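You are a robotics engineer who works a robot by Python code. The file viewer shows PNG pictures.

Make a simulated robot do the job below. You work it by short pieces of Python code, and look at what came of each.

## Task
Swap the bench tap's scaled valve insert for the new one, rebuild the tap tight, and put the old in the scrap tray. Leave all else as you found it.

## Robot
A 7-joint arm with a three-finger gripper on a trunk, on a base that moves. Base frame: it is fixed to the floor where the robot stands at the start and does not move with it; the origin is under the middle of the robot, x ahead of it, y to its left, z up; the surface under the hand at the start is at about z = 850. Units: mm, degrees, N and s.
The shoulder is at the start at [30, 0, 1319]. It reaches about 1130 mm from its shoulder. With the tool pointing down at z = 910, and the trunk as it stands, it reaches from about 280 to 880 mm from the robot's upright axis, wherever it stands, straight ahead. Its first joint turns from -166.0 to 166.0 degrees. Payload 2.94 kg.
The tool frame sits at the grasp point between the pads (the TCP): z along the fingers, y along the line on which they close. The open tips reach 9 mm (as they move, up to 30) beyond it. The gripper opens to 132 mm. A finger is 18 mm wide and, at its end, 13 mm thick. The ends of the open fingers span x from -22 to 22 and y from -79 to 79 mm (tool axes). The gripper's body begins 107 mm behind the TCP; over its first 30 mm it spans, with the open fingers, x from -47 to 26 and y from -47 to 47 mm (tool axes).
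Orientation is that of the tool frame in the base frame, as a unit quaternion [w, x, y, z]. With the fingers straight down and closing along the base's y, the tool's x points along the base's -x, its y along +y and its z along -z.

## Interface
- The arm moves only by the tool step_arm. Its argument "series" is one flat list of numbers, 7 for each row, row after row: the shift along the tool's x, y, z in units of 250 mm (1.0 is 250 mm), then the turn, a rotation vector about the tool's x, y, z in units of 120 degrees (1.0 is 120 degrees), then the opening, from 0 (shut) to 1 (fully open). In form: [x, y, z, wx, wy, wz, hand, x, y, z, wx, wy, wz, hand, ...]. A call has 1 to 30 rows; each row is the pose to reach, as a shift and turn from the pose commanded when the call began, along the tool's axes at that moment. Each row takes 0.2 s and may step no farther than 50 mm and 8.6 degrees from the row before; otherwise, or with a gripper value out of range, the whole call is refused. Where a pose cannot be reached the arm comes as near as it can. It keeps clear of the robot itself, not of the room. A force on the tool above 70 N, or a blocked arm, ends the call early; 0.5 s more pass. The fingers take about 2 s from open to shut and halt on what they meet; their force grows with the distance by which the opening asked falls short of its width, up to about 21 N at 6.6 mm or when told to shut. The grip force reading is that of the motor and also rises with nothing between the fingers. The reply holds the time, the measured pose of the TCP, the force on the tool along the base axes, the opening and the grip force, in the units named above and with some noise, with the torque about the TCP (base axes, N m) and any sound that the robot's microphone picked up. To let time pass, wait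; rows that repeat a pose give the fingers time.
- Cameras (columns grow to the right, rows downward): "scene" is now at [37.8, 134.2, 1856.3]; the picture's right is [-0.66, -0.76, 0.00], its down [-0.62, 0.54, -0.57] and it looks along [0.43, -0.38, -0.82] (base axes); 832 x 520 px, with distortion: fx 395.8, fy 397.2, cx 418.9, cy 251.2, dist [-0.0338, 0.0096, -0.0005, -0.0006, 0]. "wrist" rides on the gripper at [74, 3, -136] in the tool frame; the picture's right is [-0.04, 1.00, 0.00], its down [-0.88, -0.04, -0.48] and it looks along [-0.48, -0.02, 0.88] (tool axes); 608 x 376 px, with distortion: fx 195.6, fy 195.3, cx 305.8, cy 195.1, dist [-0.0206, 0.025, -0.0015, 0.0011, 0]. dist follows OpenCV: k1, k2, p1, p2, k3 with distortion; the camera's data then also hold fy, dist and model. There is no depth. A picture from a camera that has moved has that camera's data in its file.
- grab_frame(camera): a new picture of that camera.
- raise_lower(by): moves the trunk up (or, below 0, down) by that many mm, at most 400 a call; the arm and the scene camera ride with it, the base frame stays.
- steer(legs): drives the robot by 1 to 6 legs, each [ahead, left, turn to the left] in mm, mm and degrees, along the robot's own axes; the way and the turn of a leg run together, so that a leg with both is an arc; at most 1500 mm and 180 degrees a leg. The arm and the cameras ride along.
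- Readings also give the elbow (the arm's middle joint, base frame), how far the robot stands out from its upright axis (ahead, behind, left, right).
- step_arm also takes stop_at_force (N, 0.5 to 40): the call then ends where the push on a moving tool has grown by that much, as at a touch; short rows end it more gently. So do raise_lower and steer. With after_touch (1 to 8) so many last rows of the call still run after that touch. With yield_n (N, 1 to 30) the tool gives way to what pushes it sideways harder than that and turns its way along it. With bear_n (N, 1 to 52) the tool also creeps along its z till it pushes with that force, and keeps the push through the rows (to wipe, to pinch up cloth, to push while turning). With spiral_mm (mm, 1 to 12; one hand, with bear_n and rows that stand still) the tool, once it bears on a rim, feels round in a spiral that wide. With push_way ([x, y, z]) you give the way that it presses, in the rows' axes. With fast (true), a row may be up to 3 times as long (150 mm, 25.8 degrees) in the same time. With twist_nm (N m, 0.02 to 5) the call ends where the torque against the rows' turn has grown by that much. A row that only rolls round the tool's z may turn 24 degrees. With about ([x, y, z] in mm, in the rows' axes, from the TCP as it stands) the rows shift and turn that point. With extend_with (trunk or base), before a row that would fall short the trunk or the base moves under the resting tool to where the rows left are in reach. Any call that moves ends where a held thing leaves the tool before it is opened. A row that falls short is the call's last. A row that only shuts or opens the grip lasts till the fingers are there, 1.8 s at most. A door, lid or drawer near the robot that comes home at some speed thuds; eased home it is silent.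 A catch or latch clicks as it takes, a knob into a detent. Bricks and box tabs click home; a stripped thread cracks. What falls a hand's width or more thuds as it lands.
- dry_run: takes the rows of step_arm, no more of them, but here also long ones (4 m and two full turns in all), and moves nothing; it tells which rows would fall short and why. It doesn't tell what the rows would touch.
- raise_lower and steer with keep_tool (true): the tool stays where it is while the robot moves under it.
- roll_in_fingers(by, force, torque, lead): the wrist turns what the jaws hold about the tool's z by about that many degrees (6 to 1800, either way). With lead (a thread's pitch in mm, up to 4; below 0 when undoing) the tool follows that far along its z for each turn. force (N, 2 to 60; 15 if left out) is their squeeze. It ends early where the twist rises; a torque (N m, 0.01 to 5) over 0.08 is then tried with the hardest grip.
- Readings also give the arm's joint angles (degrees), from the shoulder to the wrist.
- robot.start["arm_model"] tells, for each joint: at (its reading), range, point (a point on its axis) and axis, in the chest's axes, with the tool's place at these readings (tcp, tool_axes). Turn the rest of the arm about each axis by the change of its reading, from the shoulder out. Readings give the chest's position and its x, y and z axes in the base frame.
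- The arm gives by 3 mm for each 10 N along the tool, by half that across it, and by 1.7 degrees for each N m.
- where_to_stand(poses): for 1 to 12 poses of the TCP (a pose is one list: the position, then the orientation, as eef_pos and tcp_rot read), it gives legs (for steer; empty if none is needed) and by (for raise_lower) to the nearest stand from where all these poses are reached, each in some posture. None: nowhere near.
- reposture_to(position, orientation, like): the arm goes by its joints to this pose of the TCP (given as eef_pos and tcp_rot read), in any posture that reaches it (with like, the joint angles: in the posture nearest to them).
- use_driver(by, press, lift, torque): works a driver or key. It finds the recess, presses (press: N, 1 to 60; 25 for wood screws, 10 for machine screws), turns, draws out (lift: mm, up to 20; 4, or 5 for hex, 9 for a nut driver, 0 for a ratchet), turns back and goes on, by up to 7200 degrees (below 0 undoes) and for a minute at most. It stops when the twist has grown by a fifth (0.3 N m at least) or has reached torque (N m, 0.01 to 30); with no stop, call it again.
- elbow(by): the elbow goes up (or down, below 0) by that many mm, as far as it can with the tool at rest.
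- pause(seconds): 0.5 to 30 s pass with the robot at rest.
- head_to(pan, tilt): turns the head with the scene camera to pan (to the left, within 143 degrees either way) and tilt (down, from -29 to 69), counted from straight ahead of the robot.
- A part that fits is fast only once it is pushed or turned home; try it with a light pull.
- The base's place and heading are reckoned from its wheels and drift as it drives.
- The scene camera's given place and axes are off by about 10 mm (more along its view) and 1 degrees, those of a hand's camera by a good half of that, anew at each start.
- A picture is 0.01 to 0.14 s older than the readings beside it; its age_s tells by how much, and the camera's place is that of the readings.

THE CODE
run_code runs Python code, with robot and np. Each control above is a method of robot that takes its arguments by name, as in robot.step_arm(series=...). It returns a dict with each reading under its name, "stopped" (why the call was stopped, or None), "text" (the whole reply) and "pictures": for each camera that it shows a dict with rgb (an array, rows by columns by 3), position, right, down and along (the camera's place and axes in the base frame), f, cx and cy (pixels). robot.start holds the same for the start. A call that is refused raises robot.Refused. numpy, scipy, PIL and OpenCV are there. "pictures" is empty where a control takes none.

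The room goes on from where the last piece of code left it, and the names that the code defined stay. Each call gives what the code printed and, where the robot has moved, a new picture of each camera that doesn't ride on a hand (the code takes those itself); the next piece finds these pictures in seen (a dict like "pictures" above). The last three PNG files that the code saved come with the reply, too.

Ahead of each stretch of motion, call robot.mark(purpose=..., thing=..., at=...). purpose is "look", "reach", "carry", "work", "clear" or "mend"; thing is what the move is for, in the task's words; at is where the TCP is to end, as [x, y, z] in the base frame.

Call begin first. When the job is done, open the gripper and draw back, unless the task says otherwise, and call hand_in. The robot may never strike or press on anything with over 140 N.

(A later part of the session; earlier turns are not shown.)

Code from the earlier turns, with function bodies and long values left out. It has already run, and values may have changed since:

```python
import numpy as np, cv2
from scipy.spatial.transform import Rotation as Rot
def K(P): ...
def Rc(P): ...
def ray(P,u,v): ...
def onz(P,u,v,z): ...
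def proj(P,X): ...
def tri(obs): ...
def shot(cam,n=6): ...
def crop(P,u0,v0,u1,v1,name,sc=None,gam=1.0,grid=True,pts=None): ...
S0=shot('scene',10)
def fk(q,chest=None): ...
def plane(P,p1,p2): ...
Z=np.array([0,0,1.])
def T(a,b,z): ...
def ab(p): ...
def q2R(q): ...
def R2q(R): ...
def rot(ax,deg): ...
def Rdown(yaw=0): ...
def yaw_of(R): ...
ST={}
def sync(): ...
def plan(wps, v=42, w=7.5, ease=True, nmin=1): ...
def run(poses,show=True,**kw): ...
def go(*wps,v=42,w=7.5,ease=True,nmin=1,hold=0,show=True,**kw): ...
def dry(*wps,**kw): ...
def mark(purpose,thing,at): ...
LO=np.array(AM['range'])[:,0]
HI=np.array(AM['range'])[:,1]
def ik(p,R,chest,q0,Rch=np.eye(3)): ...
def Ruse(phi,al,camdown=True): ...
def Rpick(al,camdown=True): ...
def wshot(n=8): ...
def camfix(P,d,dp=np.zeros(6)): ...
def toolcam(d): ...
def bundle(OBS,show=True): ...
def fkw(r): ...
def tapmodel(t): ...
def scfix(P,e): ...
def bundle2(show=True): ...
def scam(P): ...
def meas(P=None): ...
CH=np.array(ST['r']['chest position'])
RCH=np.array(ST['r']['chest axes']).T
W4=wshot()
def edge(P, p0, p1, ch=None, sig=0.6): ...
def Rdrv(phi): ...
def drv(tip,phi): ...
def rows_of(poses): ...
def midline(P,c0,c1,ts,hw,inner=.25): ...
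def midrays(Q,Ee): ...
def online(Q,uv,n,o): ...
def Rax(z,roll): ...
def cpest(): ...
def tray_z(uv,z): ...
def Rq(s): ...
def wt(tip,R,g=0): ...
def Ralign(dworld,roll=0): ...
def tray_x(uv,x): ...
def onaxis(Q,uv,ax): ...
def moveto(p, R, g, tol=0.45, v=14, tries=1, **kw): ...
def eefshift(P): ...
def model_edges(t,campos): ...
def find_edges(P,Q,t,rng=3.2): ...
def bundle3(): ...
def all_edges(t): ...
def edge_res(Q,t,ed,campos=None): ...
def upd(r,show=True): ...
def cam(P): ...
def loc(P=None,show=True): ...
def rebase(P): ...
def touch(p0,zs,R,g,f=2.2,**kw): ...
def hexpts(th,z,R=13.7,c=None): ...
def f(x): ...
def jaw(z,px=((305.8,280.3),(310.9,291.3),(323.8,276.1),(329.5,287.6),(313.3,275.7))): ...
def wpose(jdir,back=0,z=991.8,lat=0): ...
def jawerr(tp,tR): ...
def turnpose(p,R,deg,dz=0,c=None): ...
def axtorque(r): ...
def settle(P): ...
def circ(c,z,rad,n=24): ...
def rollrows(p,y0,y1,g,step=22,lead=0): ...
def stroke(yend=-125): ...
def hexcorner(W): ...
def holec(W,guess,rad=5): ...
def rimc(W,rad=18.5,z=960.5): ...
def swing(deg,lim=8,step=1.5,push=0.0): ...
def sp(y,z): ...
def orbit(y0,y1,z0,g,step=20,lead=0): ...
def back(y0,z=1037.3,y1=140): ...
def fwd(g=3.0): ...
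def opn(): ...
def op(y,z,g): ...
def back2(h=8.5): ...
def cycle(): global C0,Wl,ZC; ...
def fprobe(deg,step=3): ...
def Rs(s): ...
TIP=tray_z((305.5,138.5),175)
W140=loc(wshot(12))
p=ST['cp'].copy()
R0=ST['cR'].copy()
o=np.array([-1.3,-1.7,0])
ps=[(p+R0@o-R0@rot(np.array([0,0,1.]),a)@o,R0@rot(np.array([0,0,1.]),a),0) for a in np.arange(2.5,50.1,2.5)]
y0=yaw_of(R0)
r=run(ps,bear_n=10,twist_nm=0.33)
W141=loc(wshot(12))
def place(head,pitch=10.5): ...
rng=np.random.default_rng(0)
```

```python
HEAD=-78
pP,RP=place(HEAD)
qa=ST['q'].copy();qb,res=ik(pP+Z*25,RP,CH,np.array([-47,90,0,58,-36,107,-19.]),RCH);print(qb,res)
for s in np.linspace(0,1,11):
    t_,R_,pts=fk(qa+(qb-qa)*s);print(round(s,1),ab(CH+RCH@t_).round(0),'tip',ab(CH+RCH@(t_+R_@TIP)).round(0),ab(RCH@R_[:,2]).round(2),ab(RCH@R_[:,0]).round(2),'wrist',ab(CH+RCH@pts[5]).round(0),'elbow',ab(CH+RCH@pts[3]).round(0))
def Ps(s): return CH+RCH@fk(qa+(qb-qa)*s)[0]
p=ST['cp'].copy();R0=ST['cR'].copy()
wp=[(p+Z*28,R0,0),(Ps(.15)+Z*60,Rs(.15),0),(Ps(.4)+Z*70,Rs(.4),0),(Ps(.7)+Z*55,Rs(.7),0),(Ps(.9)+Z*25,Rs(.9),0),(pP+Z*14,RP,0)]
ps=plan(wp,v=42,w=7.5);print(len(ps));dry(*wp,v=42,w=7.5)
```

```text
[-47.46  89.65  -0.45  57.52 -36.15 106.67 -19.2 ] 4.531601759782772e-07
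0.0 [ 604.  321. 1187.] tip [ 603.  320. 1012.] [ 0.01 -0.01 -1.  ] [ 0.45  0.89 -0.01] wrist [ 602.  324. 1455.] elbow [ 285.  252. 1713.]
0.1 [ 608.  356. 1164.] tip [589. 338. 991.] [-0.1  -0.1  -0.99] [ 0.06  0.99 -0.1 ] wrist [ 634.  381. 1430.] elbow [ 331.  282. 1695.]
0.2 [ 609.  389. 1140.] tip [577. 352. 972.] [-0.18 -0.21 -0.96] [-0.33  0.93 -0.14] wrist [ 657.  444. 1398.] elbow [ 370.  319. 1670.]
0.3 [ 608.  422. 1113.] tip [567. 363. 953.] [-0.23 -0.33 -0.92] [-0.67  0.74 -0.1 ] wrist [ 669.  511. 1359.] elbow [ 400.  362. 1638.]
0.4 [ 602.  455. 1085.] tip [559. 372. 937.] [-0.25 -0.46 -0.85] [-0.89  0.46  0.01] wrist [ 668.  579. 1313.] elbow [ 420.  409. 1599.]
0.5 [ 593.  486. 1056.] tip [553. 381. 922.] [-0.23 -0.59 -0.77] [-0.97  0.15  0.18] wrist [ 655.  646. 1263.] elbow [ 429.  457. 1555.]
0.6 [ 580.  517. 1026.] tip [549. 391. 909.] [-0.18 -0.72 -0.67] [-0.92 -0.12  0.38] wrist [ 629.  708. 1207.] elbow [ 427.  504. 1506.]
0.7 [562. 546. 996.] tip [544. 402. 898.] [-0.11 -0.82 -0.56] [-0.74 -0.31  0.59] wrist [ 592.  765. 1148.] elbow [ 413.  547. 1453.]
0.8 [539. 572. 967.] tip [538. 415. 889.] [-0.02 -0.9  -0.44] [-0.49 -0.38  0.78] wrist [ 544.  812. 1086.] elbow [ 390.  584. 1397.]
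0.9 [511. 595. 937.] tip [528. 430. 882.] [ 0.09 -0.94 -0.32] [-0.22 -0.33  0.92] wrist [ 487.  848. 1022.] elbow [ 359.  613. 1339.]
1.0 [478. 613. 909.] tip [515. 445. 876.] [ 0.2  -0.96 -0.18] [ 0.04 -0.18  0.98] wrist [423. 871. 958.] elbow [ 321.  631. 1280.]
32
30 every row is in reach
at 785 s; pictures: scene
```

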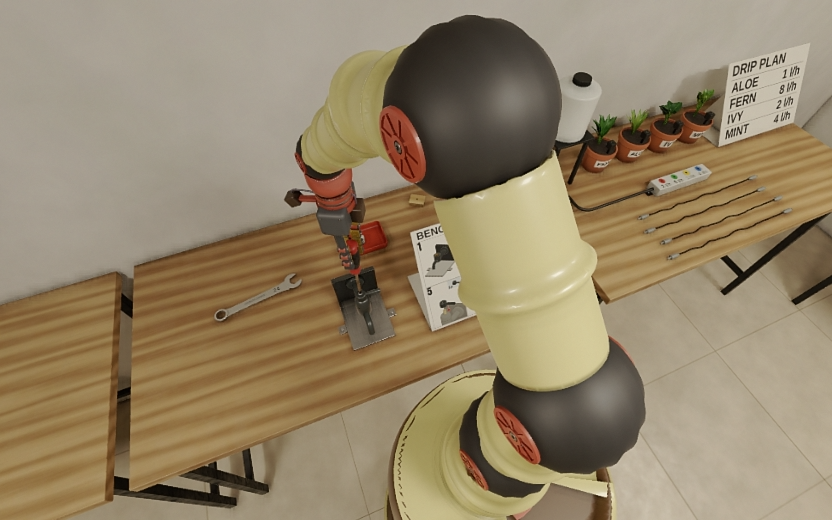

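```python
def place(head,pitch=10.5,bp=560):
    d=T(np.cos(np.radians(head))*np.cos(np.radians(pitch)),np.sin(np.radians(head))*np.cos(np.radians(pitch)),-np.sin(np.radians(pitch)))
    h=T(np.cos(np.radians(head)),np.sin(np.radians(head)),0)
    tip=T(483,bp,852)+h*(bp-442.6)
    R=Rax(d,0);return tip-R@TIP,R
p=ST['cp'].copy();R0=ST['cR'].copy();ST['cp']=p-Z*2.5
R2=rot(Z,3)@R0
mark('clear','lever screw',p+Z*25)
r=run([(p,R2,0),(p+Z*4,R2,0),(p+Z*12,R2,0),(p+Z*22,R2,0)])
W142=loc(wshot(14));crop(W142,275,105,345,215,'w.png',gam=0.6)
HEAD=-80;pP,RP=place(HEAD);qa=ST['q'].copy();qb,res=ik(pP+Z*25,RP,CH,np.array([-47,90,0,58,-36,107,-19.]),RCH);print(qb,res)
wp=[(Ps(.15)+Z*35,Rs(.15),0),(Ps(.4)+Z*55,Rs(.4),0),(Ps(.7)+Z*50,Rs(.7),0),(Ps(.9)+Z*25,Rs(.9),0),(pP+Z*15,RP,0)]
ps=plan(wp,v=42,w=7.8);print(len(ps));dry(*wp,(pP-Z*3,RP,0),v=42,w=7.8)
print(np.array([np.r_[ab(x[0]),ab(x[0]+x[1]@TIP)] for x in ps[::3]]).round(0))
```

```text
t 786.0 abz [ 604.45  321.33 1204.55] yaw -114.5 zax [  0.53  -0.44 -57.3 ] F [ 0.84 -0.87 -1.4 ] M [ 0.02  0.02 -0.02] open 31.4 ff 20.5 q [  6.  -3.  31. 104.  -1.  47. 128.] stop None {}
loc [ 604.77  321.97 1204.55] vs readings [ 0.32  0.64 -0.01] n 47 sd [0.31 0.33 0.57]
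w.png origin 275 105 scale 10
[-47.31  89.99  -0.69  56.87 -34.44 107.7  -18.67] 3.3400185925635678e-06
30
30 every row is in reach
[[ 607.  328. 1206.  602.  324. 1031.]
 [ 609.  362. 1206.  587.  342. 1033.]
 [ 608.  396. 1201.  573.  357. 1034.]
 [ 606.  429. 1179.  562.  368. 1021.]
 [ 602.  462. 1152.  557.  377. 1006.]
 [ 592.  495. 1122.  546.  386.  993.]
 [ 575.  528. 1085.  539.  397.  975.]
 [ 554.  558. 1044.  535.  410.  952.]
 [ 524.  585.  995.  523.  423.  929.]
 [ 486.  607.  928.  509.  439.  887.]]
at 786 s; pictures: scene, w.png
```

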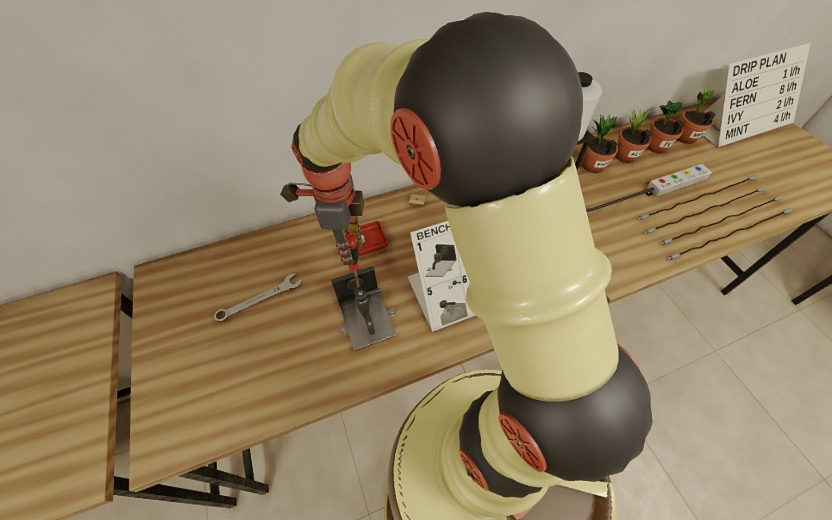

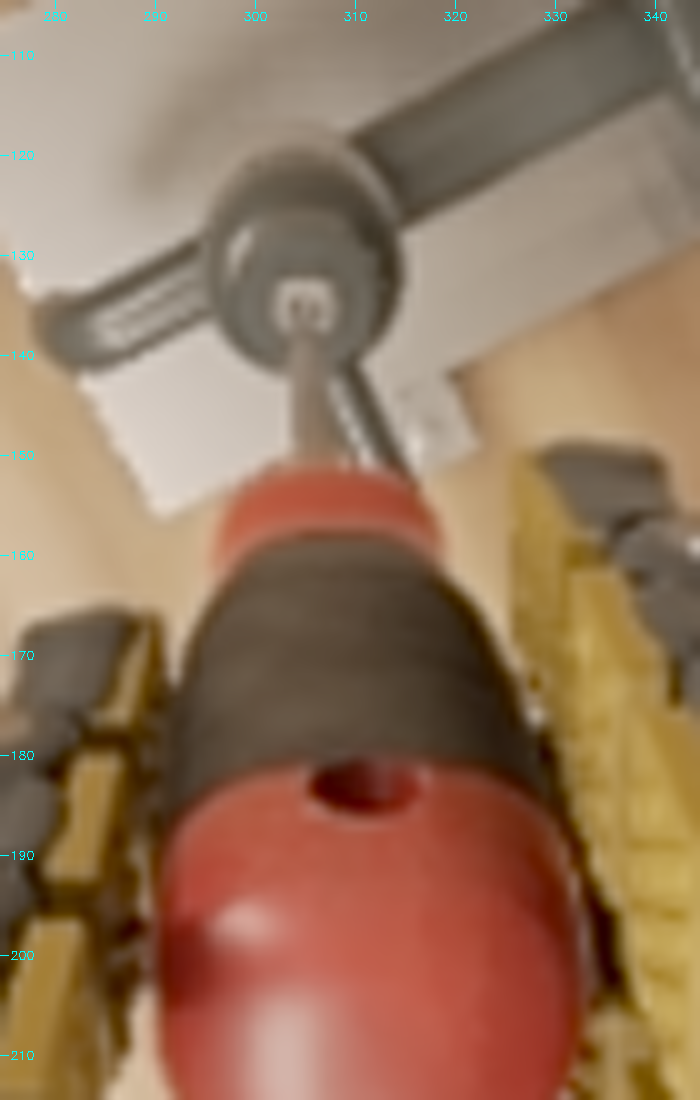

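```python
mark('carry','screwdriver',pP)
r=run(ps)
print('pose err',ab(ST['p']-(pP+Z*15)),'z',ab(ST['R'][:,2]),'y',ab(ST['R'][:,1]),'tip',ab(ST['p']+ST['R']@TIP))
W143=wshot(12);crop(W143,0,0,608,376,'w.png',sc=2,gam=0.8)
```

```text
t 792.4 abz [476.69 614.5  897.52] yaw 99.3 zax [  9.17 -55.6  -10.39] F [-0.38  0.18 -1.5 ] M [ 0.03 -0.01  0.  ] open 31.4 ff 20.5 q [-47.  85.  14.  46. -35. 109. -19.] stop None {}
pose err [ 4.76  1.05 -1.99] z [ 0.16 -0.97 -0.18] y [-0.99 -0.16 -0.01] tip [506.27 445.07 865.19]
w.png origin 0 0 scale 2
at 792 s; pictures: scene, w.png
```

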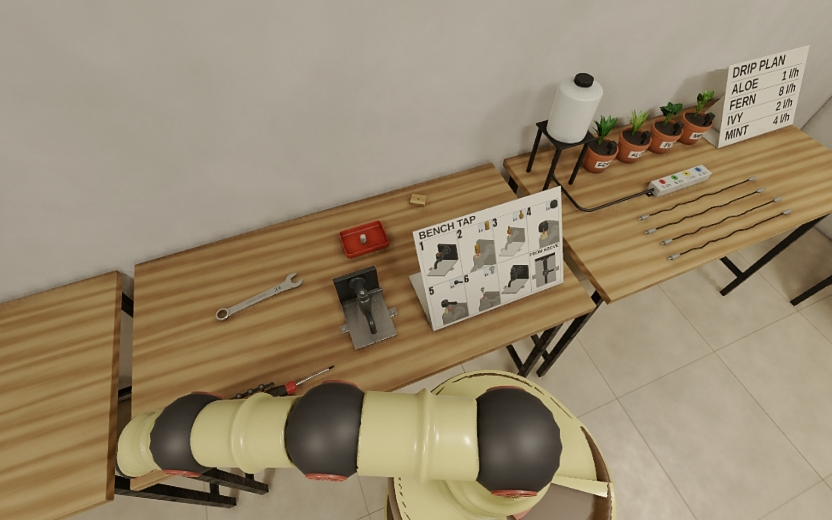

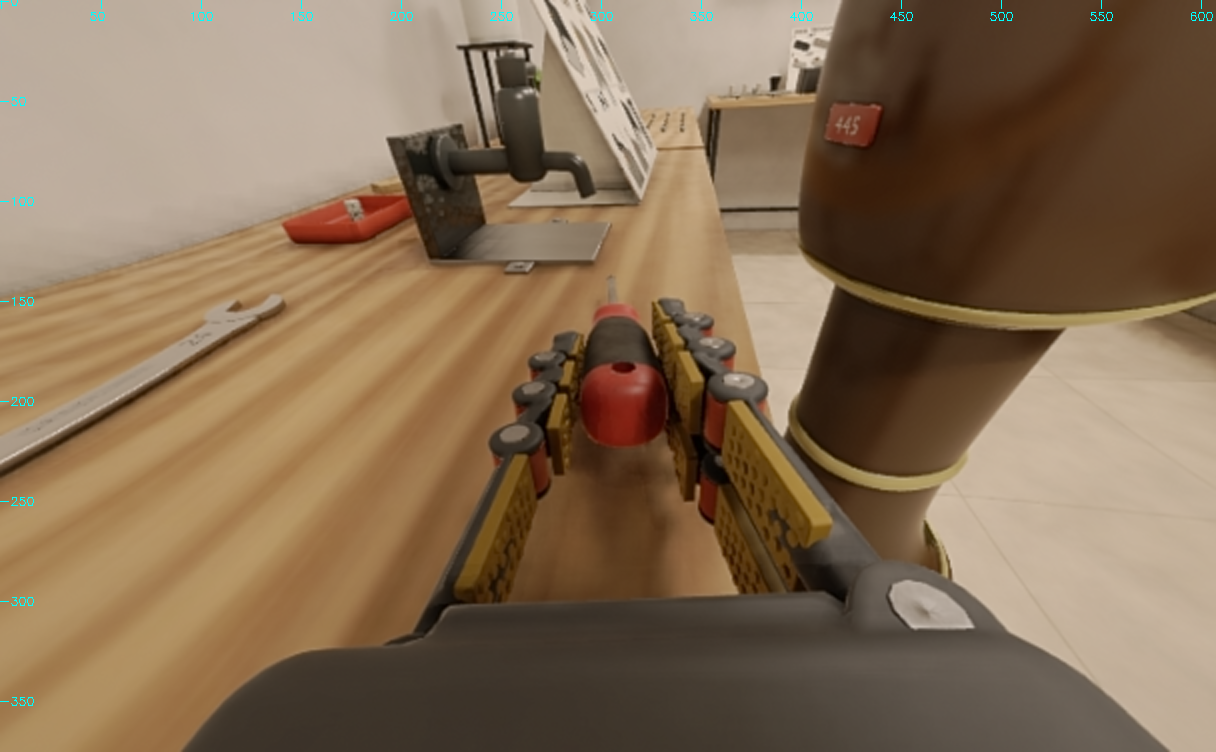

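```python
crop(W143,225,15,310,110,'w2.png',gam=0.7)
p=ST['cp'].copy();R0=ST['cR'].copy()
r=run([(p-Z*h,R0,0) for h in (3,7,10,12,13.5,15,16,17)],stop_at_force=2.2)
print('tip',ab(ST['p']+ST['R']@TIP),'body',ab(ST['p']+ST['R']@np.array([-47,0,-107.])))
W144=wshot(12);crop(W144,260,120,370,240,'w.png',gam=0.7)
```

```text
w2.png origin 225 15 scale 11
t 794.3 abz [476.94 614.81 879.88] yaw 99.1 zax [  9.04 -55.7   -9.96] F [-0.09  1.14 -0.3 ] M [-0.23 -0.04 -0.07] open 31.4 ff 21.4 q [-47.  89.  13.  42. -35. 110. -20.] stop None {}
tip [506.14 445.07 848.85] body [459.09 726.94 852.2 ]
w.png origin 260 120 scale 9
at 794 s; pictures: scene, w2.png, w.png
```

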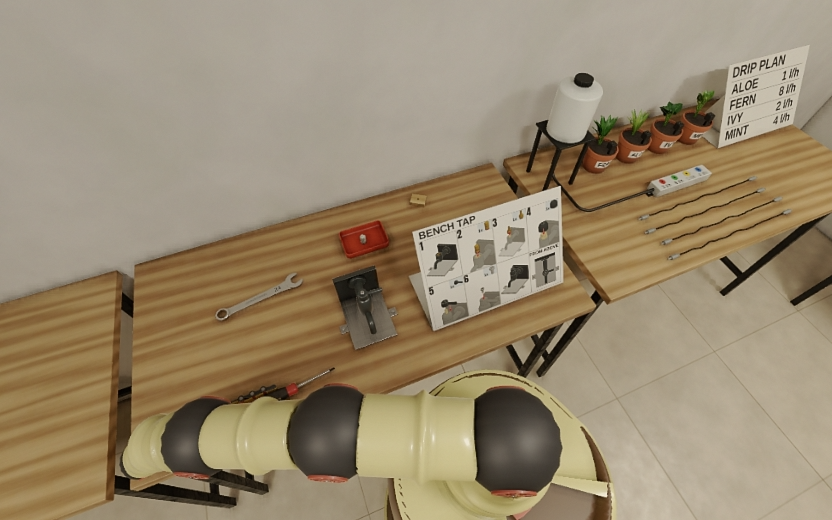

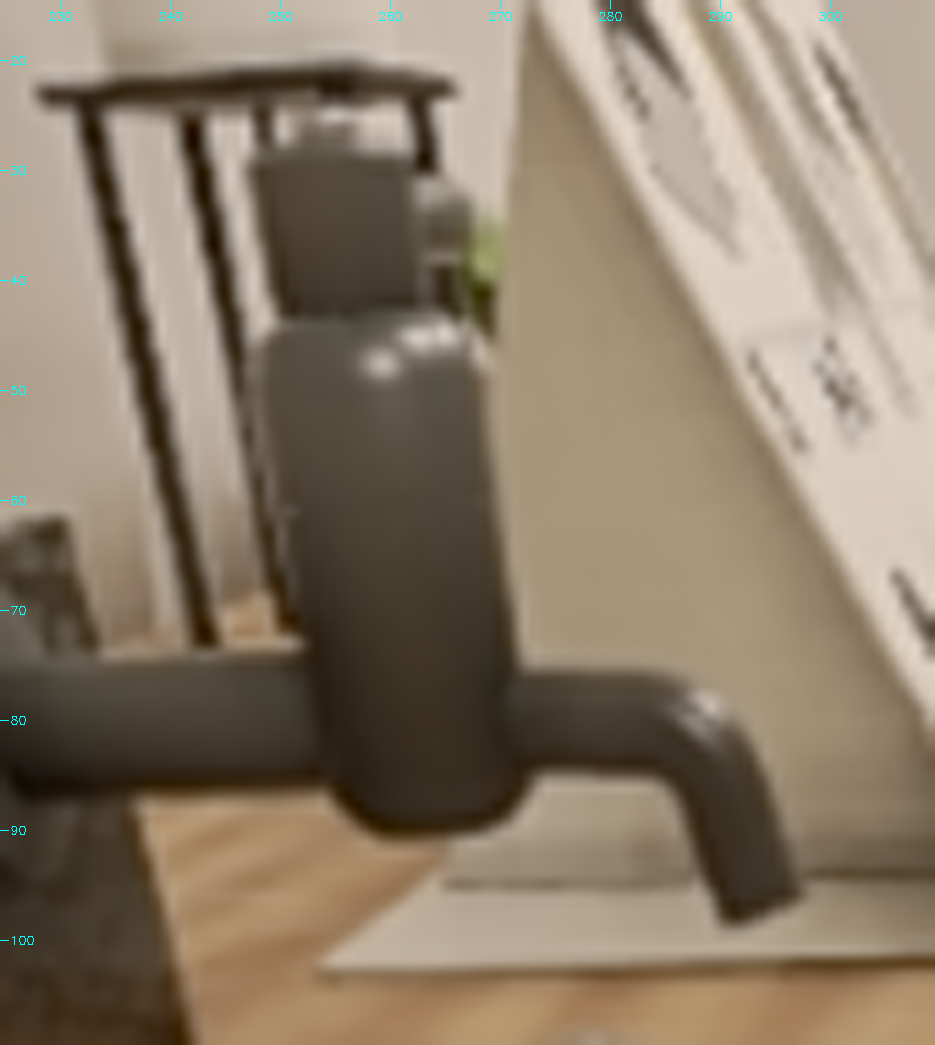

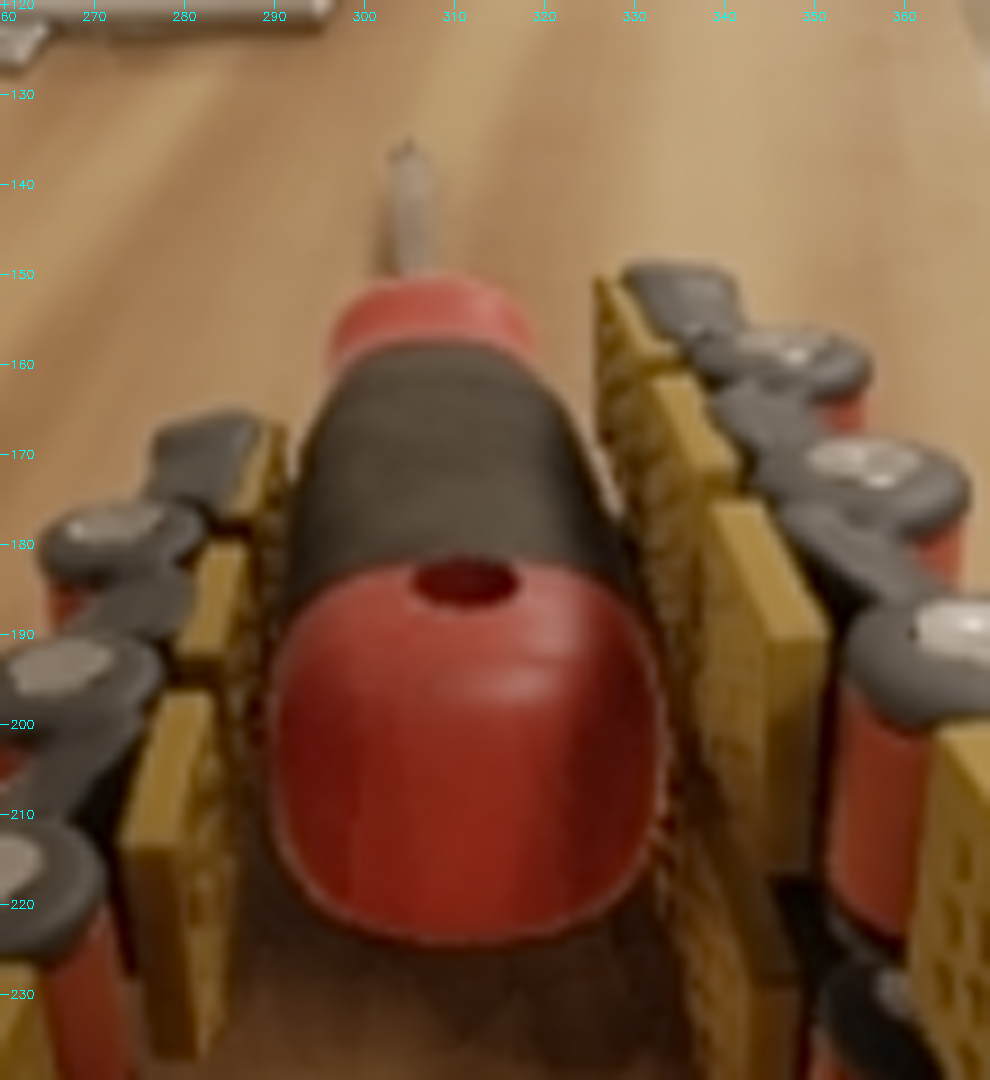

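```python
import inspect
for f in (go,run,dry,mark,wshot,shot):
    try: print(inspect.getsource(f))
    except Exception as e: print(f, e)
print(ST)
P=wshot('w_end0'); S=shot('scene','s_end0')
```

```text
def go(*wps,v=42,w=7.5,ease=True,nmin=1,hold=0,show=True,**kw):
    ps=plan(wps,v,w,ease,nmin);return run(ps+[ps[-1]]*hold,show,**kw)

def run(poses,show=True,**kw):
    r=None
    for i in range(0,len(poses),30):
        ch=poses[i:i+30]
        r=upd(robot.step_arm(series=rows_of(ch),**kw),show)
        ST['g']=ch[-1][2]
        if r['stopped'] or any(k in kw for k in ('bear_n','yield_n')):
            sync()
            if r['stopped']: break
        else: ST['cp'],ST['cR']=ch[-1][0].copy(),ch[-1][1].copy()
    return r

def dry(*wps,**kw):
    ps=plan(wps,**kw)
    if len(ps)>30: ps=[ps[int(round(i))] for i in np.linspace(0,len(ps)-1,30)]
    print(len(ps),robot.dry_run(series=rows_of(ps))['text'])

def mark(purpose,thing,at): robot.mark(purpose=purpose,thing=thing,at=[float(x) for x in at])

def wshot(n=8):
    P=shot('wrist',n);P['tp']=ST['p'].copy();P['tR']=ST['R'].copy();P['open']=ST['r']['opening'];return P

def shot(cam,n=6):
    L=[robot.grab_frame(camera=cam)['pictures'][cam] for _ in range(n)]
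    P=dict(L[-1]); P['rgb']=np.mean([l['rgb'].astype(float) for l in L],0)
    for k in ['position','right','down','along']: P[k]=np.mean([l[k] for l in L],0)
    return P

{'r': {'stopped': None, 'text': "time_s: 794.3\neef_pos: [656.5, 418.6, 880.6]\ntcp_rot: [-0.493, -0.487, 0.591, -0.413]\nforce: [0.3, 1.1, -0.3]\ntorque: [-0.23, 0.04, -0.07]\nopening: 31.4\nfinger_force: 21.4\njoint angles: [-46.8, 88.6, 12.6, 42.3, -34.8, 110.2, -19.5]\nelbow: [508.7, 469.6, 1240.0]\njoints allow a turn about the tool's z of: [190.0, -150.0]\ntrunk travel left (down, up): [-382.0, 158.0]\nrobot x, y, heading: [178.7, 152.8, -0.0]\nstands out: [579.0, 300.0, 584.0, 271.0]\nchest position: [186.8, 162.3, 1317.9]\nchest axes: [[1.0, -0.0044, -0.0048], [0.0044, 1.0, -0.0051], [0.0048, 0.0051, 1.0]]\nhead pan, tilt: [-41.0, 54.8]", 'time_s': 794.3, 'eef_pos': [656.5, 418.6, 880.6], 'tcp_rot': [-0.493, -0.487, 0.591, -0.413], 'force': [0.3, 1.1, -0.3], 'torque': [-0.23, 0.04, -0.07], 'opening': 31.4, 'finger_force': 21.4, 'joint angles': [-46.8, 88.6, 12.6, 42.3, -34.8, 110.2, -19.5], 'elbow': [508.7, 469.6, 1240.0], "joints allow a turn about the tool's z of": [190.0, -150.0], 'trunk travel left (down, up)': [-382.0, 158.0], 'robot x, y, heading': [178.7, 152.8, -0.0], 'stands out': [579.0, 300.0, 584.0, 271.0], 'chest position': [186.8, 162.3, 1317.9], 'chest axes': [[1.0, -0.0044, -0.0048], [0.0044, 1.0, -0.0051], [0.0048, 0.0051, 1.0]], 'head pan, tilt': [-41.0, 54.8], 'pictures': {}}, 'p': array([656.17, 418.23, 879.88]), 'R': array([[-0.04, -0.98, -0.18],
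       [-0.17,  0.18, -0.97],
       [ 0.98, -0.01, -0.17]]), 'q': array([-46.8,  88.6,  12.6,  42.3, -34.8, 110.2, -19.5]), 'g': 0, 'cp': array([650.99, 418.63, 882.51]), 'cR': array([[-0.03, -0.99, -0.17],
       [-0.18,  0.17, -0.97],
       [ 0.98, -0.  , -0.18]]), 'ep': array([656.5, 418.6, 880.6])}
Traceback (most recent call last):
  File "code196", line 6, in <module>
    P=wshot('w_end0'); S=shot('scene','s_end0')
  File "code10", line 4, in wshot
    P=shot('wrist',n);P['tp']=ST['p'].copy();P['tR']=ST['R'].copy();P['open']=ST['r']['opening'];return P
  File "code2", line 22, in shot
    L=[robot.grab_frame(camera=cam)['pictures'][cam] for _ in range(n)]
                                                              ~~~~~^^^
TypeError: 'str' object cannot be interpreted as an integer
at 794 s; pictures: none, as the robot has not moved
```

```python
P=wshot(6); S=shot('scene',4)
crop(P,0,0,608,376,'w_end0.png',sc=2)
crop(S,0,0,832,520,'s_end0.png',sc=1.5)
print(ab(ST['p']),ab(ST['cp']))
```

```text
w_end0.png origin 0 0 scale 2
s_end0.png origin 0 0 scale 1.5
[476.94 614.81 879.88] [471.93 613.44 882.51]
at 794 s; pictures: w_end0.png, s_end0.png
```

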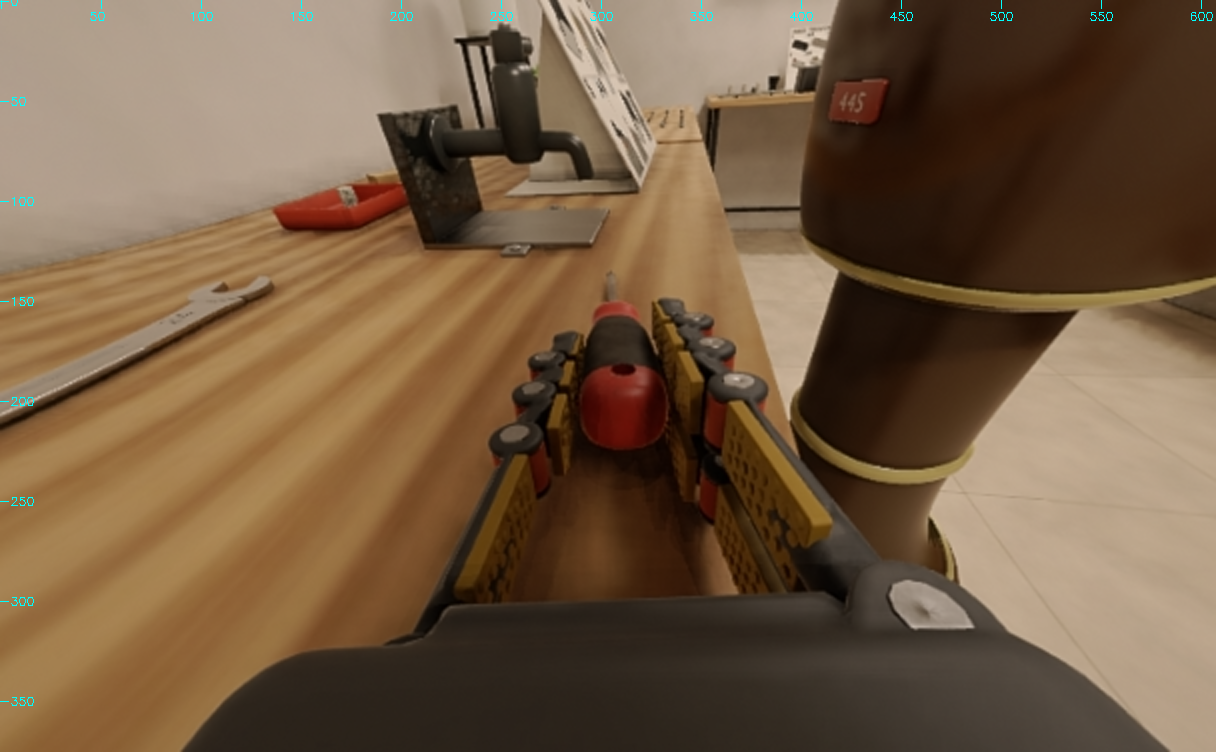

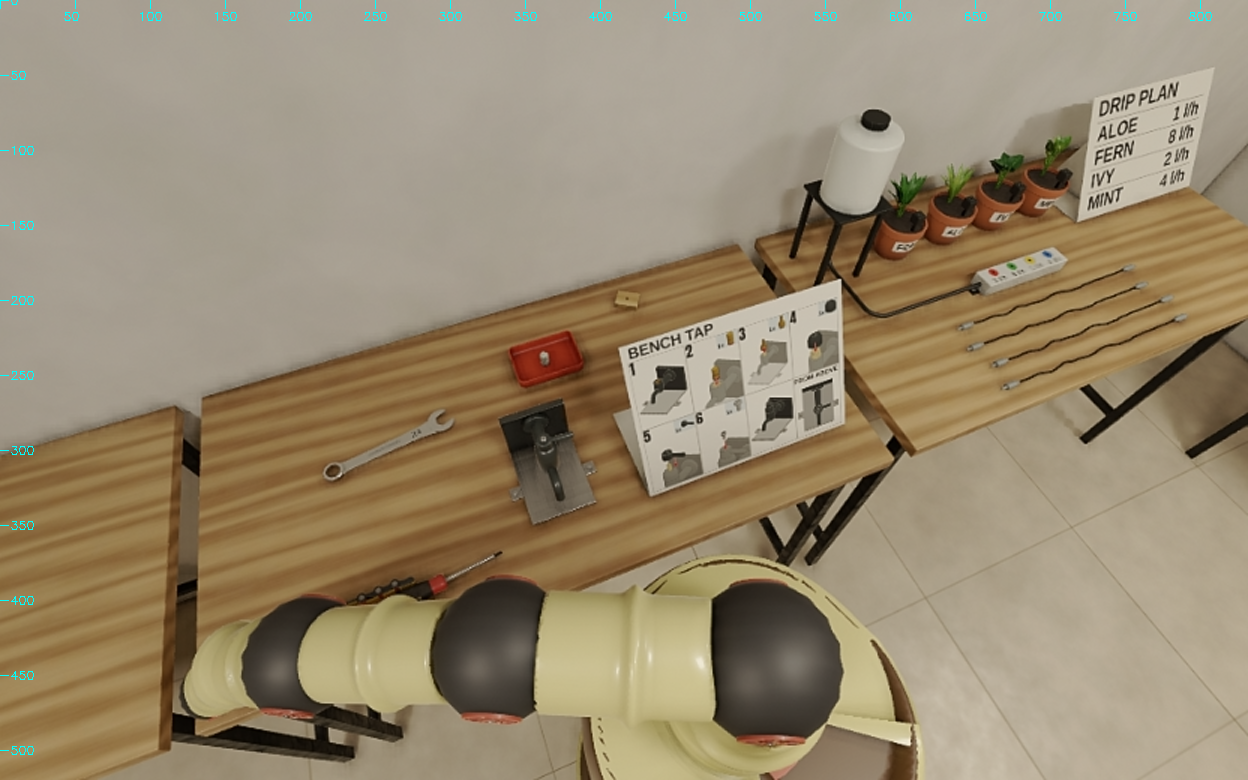

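```python
mark('clear','screwdriver',ST['p'])
r=run([(ST['cp'],ST['cR'],35.5)]*2)
P=wshot(6); crop(P,200,100,440,300,'w_end1.png',sc=5)
print(r['text'])
```

```text
t 795.3 abz [477.52 615.51 879.59] yaw 99.1 zax [  8.94 -55.59 -10.65] F [-0.94 -0.34 -0.5 ] M [0.   0.   0.04] open 36.1 ff 0.1 q [-47.  88.  13.  43. -34. 110. -20.] stop None {'mean force': [-0.07, -0.09, 0.54]}
w_end1.png origin 200 100 scale 5
time_s: 795.3
eef_pos: [656.7, 418.5, 880.7]
tcp_rot: [-0.49, -0.49, 0.593, -0.409]
force: [-1.0, 0.0, -0.5]
mean force: [-0.07, -0.09, 0.54]
torque: [0.0, 0.0, 0.04]
opening: 36.1
finger_force: 0.1
joint angles: [-46.7, 87.9, 12.9, 42.8, -34.5, 109.5, -19.5]
elbow: [508.4, 469.0, 1242.1]
joints allow a turn about the tool's z of: [190.0, -150.0]
trunk travel left (down, up): [-382.0, 158.0]
robot x, y, heading: [178.7, 152.8, -0.0]
stands out: [580.0, 300.0, 584.0, 271.0]
chest position: [186.9, 162.4, 1317.9]
chest axes: [[1.0, -0.0044, -0.0049], [0.0044, 1.0, -0.0052], [0.0049, 0.0052, 1.0]]
head pan, tilt: [-41.0, 54.8]
at 795 s; pictures: scene, w_end1.png
```

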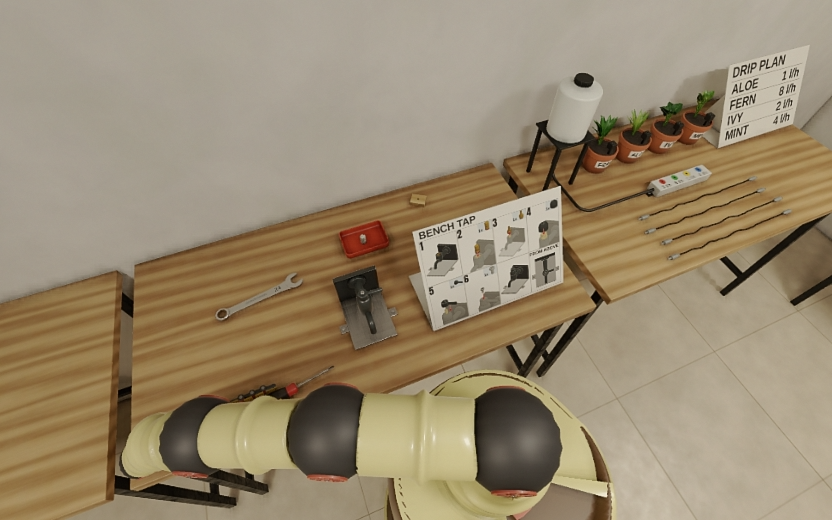

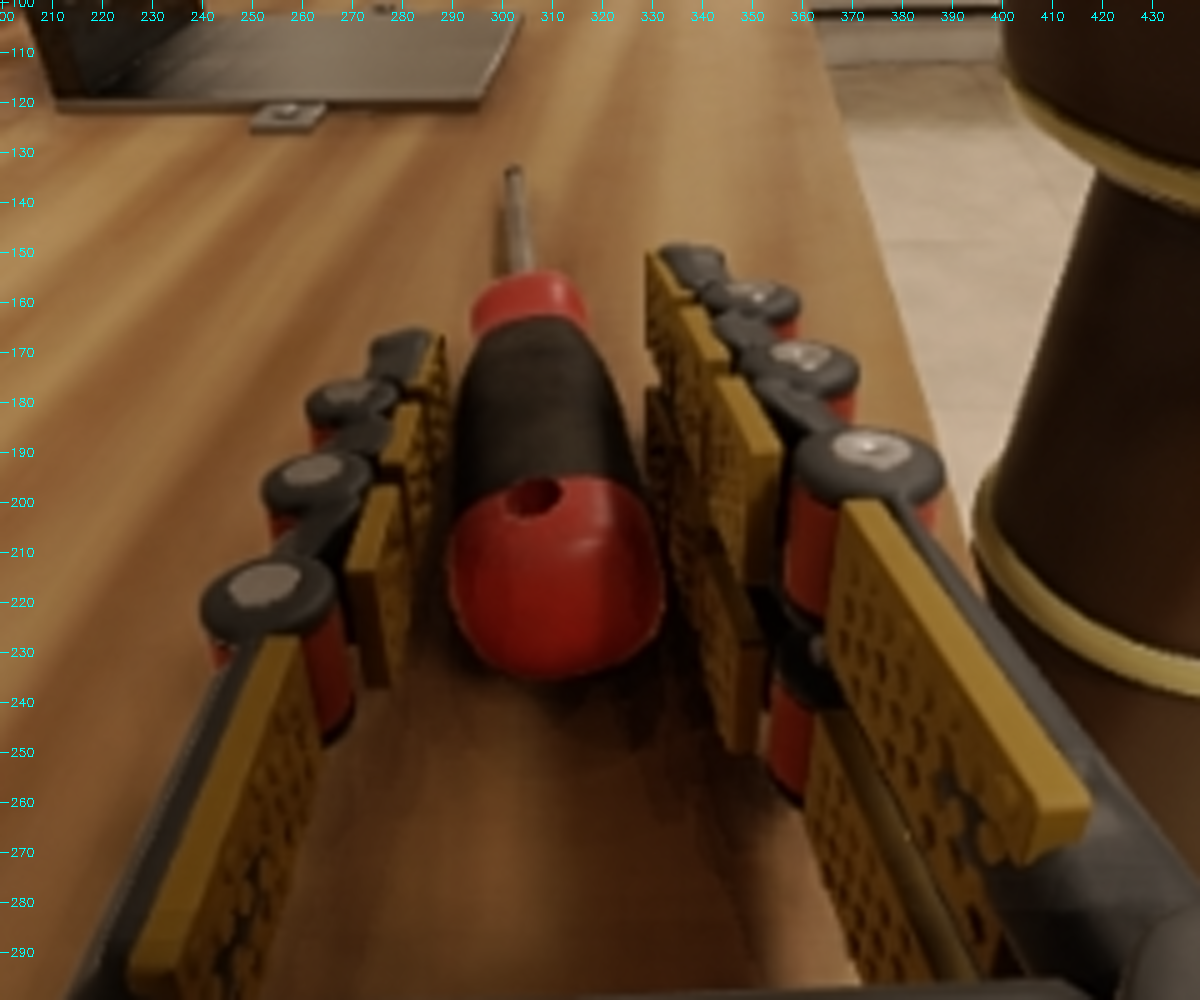

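```python
r=run([(ST['cp'],ST['cR'],50)])
P=wshot(6); crop(P,200,100,440,300,'w_end2.png',sc=5)
p0=ab(ST['cp']);R0=ST['cR']
Rn=Rot.from_rotvec(np.radians(-15)*R0[:,1]).as_matrix()@R0
print(ab(R0[:,2])-ab(np.zeros(3)), ab(Rn[:,2])-ab(np.zeros(3)))
dry((T(p0[0],p0[1],p0[2]+50),R0,50),(T(p0[0],p0[1]+10,p0[2]+160),Rn,110))
```

```text
t 796.3 abz [477.52 615.3  879.46] yaw 99.1 zax [  8.91 -55.61 -10.58] F [ 0.23 -0.34 -0.7 ] M [ 0.   -0.01 -0.01] open 49.9 ff 0.1 q [-47.  88.  13.  43. -34. 110. -20.] stop None {'mean force': [-0.09, 0.05, -0.13]}
w_end2.png origin 200 100 scale 5
[ 0.17 -0.97 -0.18] [ 0.16 -0.89 -0.43]
6 every row is in reach
at 796 s; pictures: scene, w_end2.png
```

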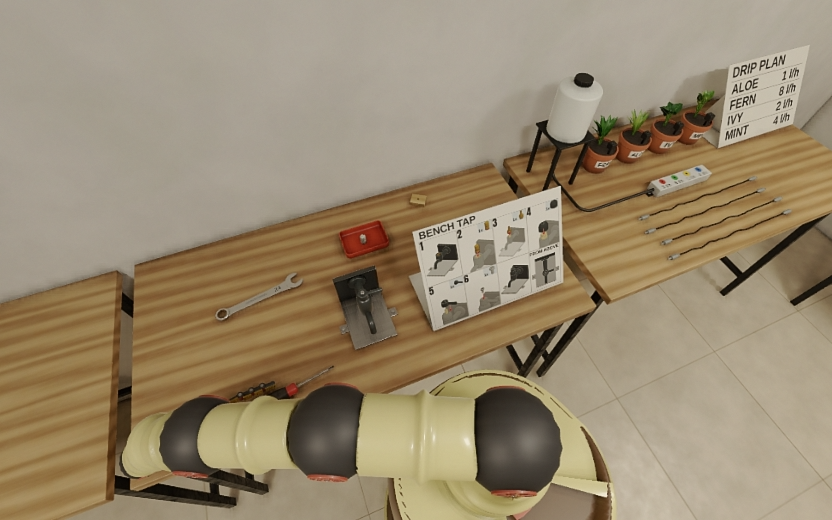

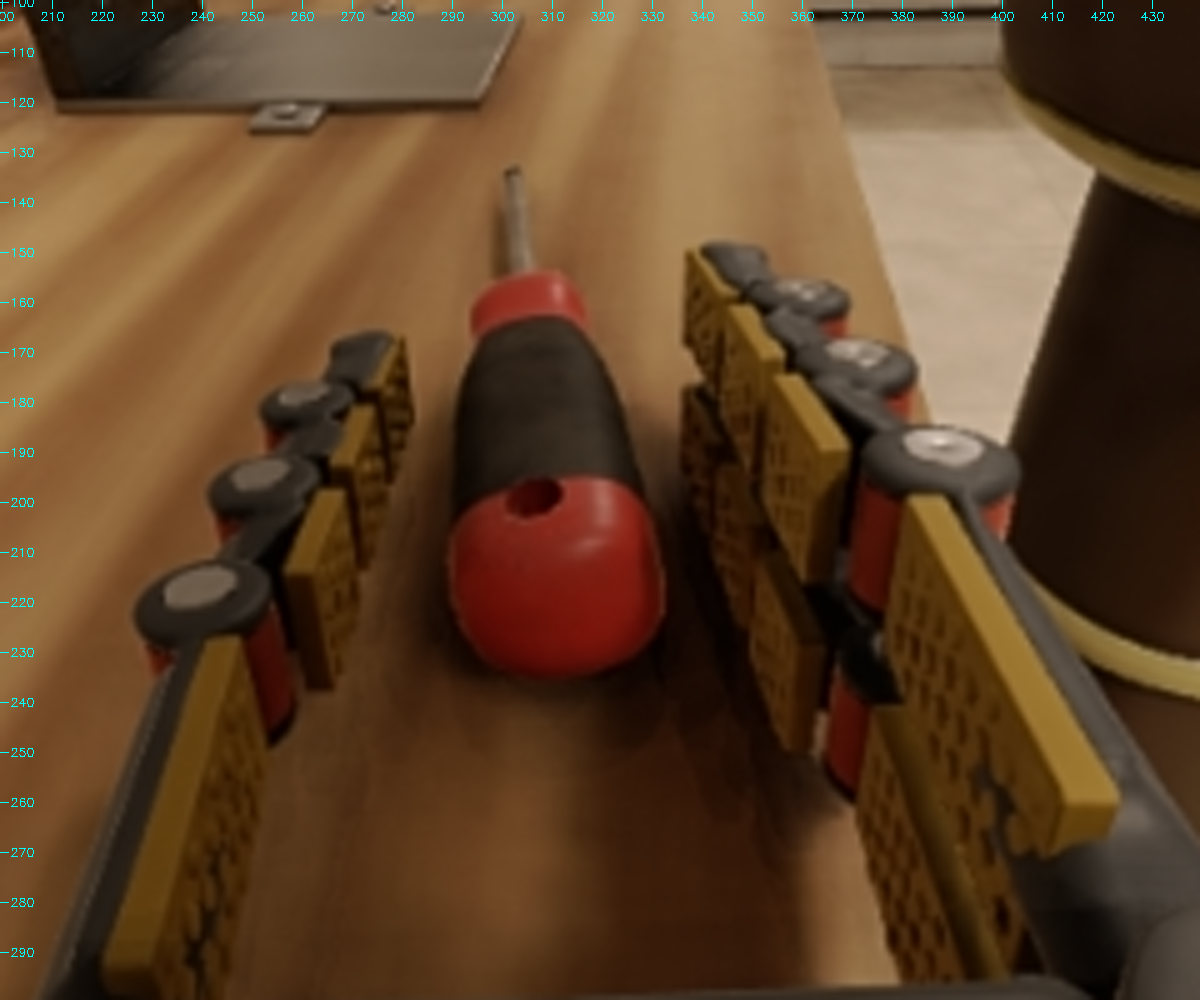

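```python
Rn=Rot.from_rotvec(np.radians(-22)*R0[:,1]).as_matrix()@R0
pe=T(p0[0],p0[1]+10,p0[2]+190)
mark('clear','screwdriver',pe)
r=go((T(p0[0],p0[1],p0[2]+50),R0,52),(pe,Rn,125),v=32)
P=wshot(8); crop(P,0,0,608,376,'w_end3.png',sc=2)
S=shot('scene',8); crop(S,180,160,480,440,'s_end3.png',sc=4)
print(r['text'])
```

```text
t 798.4 abz [ 474.52  623.71 1068.76] yaw 99.3 zax [  8.01 -47.71 -30.7 ] F [ 0.55 -0.34 -0.2 ] M [0.02 0.04 0.01] open 124.9 ff 0.0 q [-46.  48.  21.  71. -29.  92. -20.] stop None {}
w_end3.png origin 0 0 scale 2
s_end3.png origin 180 160 scale 4
time_s: 798.4
eef_pos: [656.6, 426.2, 1069.4]
tcp_rot: [-0.368, -0.559, 0.675, -0.311]
force: [0.4, -0.5, -0.2]
torque: [0.03, 0.03, 0.01]
opening: 124.9
finger_force: 0.0
joint angles: [-45.6, 48.3, 20.6, 71.4, -28.6, 91.6, -20.5]
elbow: [483.3, 431.6, 1507.6]
joints allow a turn about the tool's z of: [190.0, -150.0]
trunk travel left (down, up): [-382.0, 158.0]
robot x, y, heading: [178.7, 152.8, -0.0]
stands out: [573.0, 300.0, 559.0, 271.0]
chest position: [185.9, 160.6, 1315.7]
chest axes: [[1.0, -0.0044, -0.0047], [0.0044, 1.0, -0.0047], [0.0047, 0.0047, 1.0]]
head pan, tilt: [-41.0, 54.8]
at 798 s; pictures: scene, w_end3.png, s_end3.png
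```

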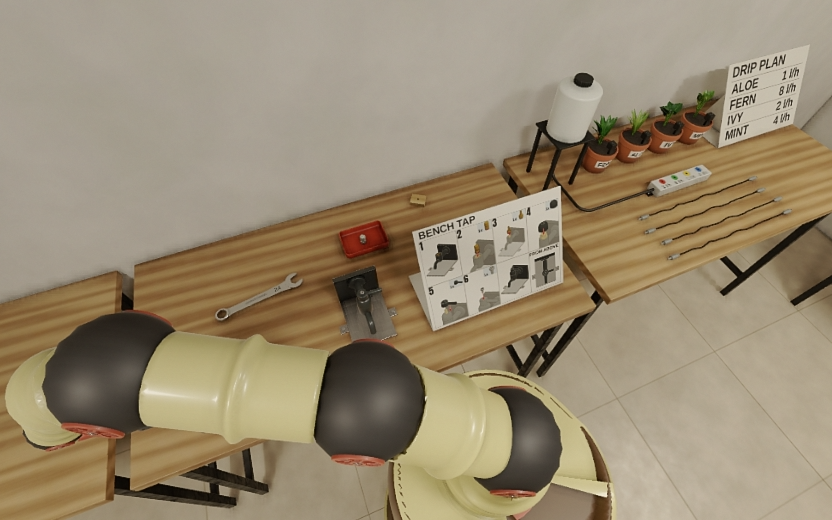

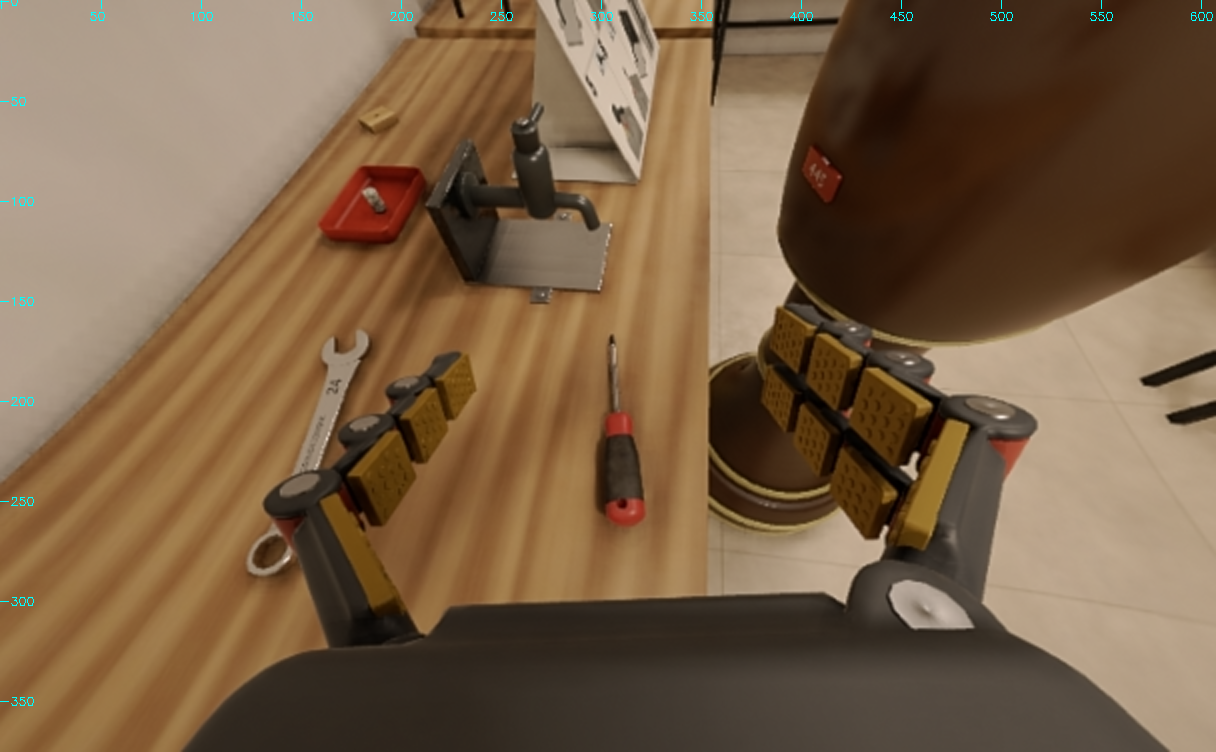

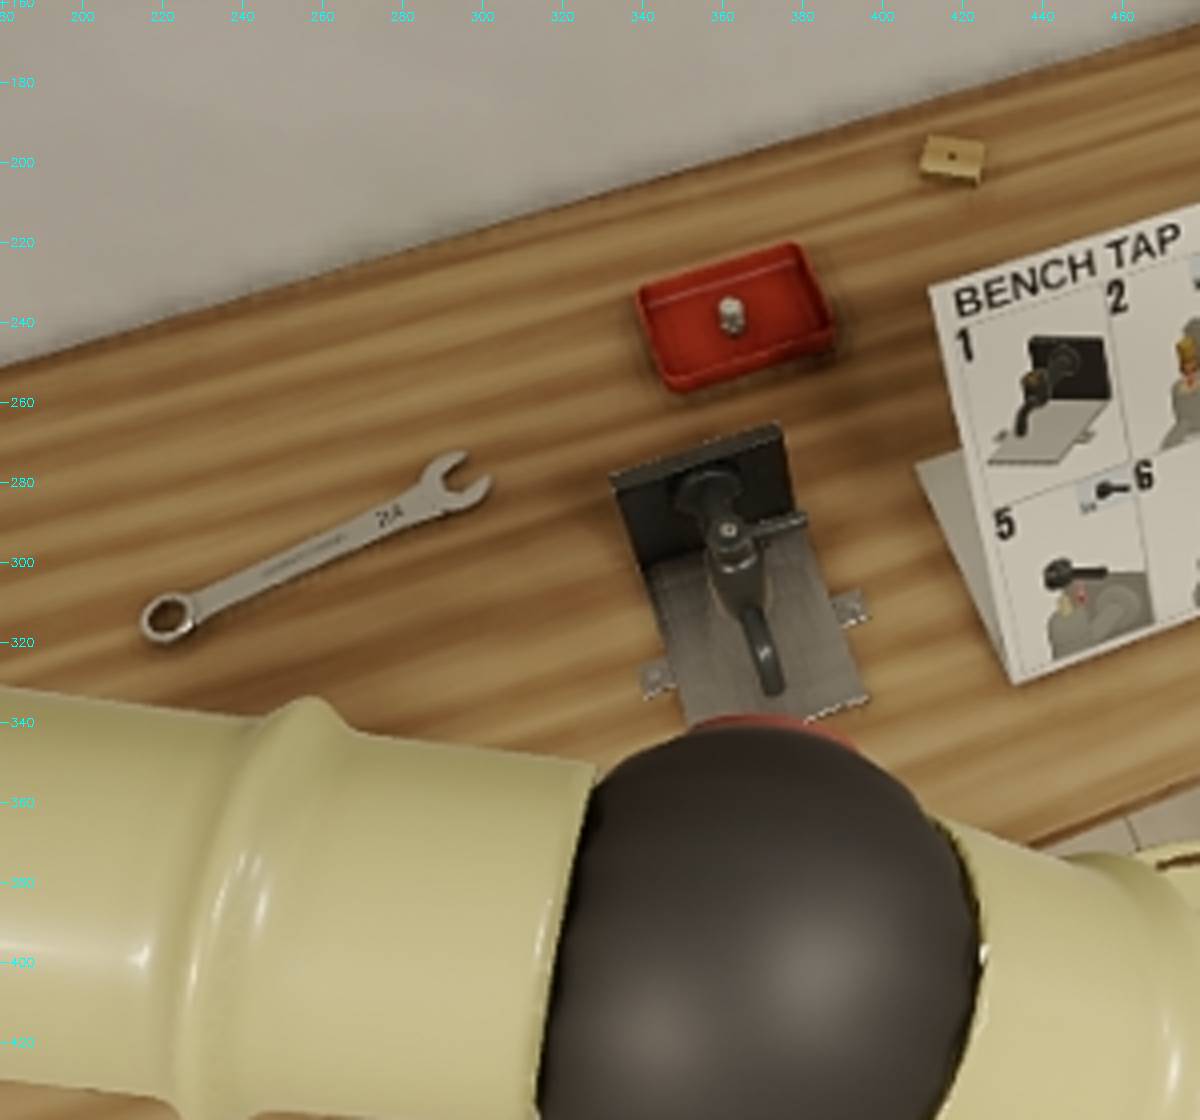

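```python
try:
    C=cam(P)
except Exception as e:
    print(e); C=P
for uv in [(305.5,167.5),(312,260)]:
    try: print(uv, onz(C,uv,864))
    except Exception as e: print('err',e)
crop(P,150,30,350,280,'w_end4.png',sc=5,gam=0.8)
```

```text
err onz() missing 1 required positional argument: 'z'
err onz() missing 1 required positional argument: 'z'
w_end4.png origin 150 30 scale 5
at 798 s; pictures: w_end4.png
```

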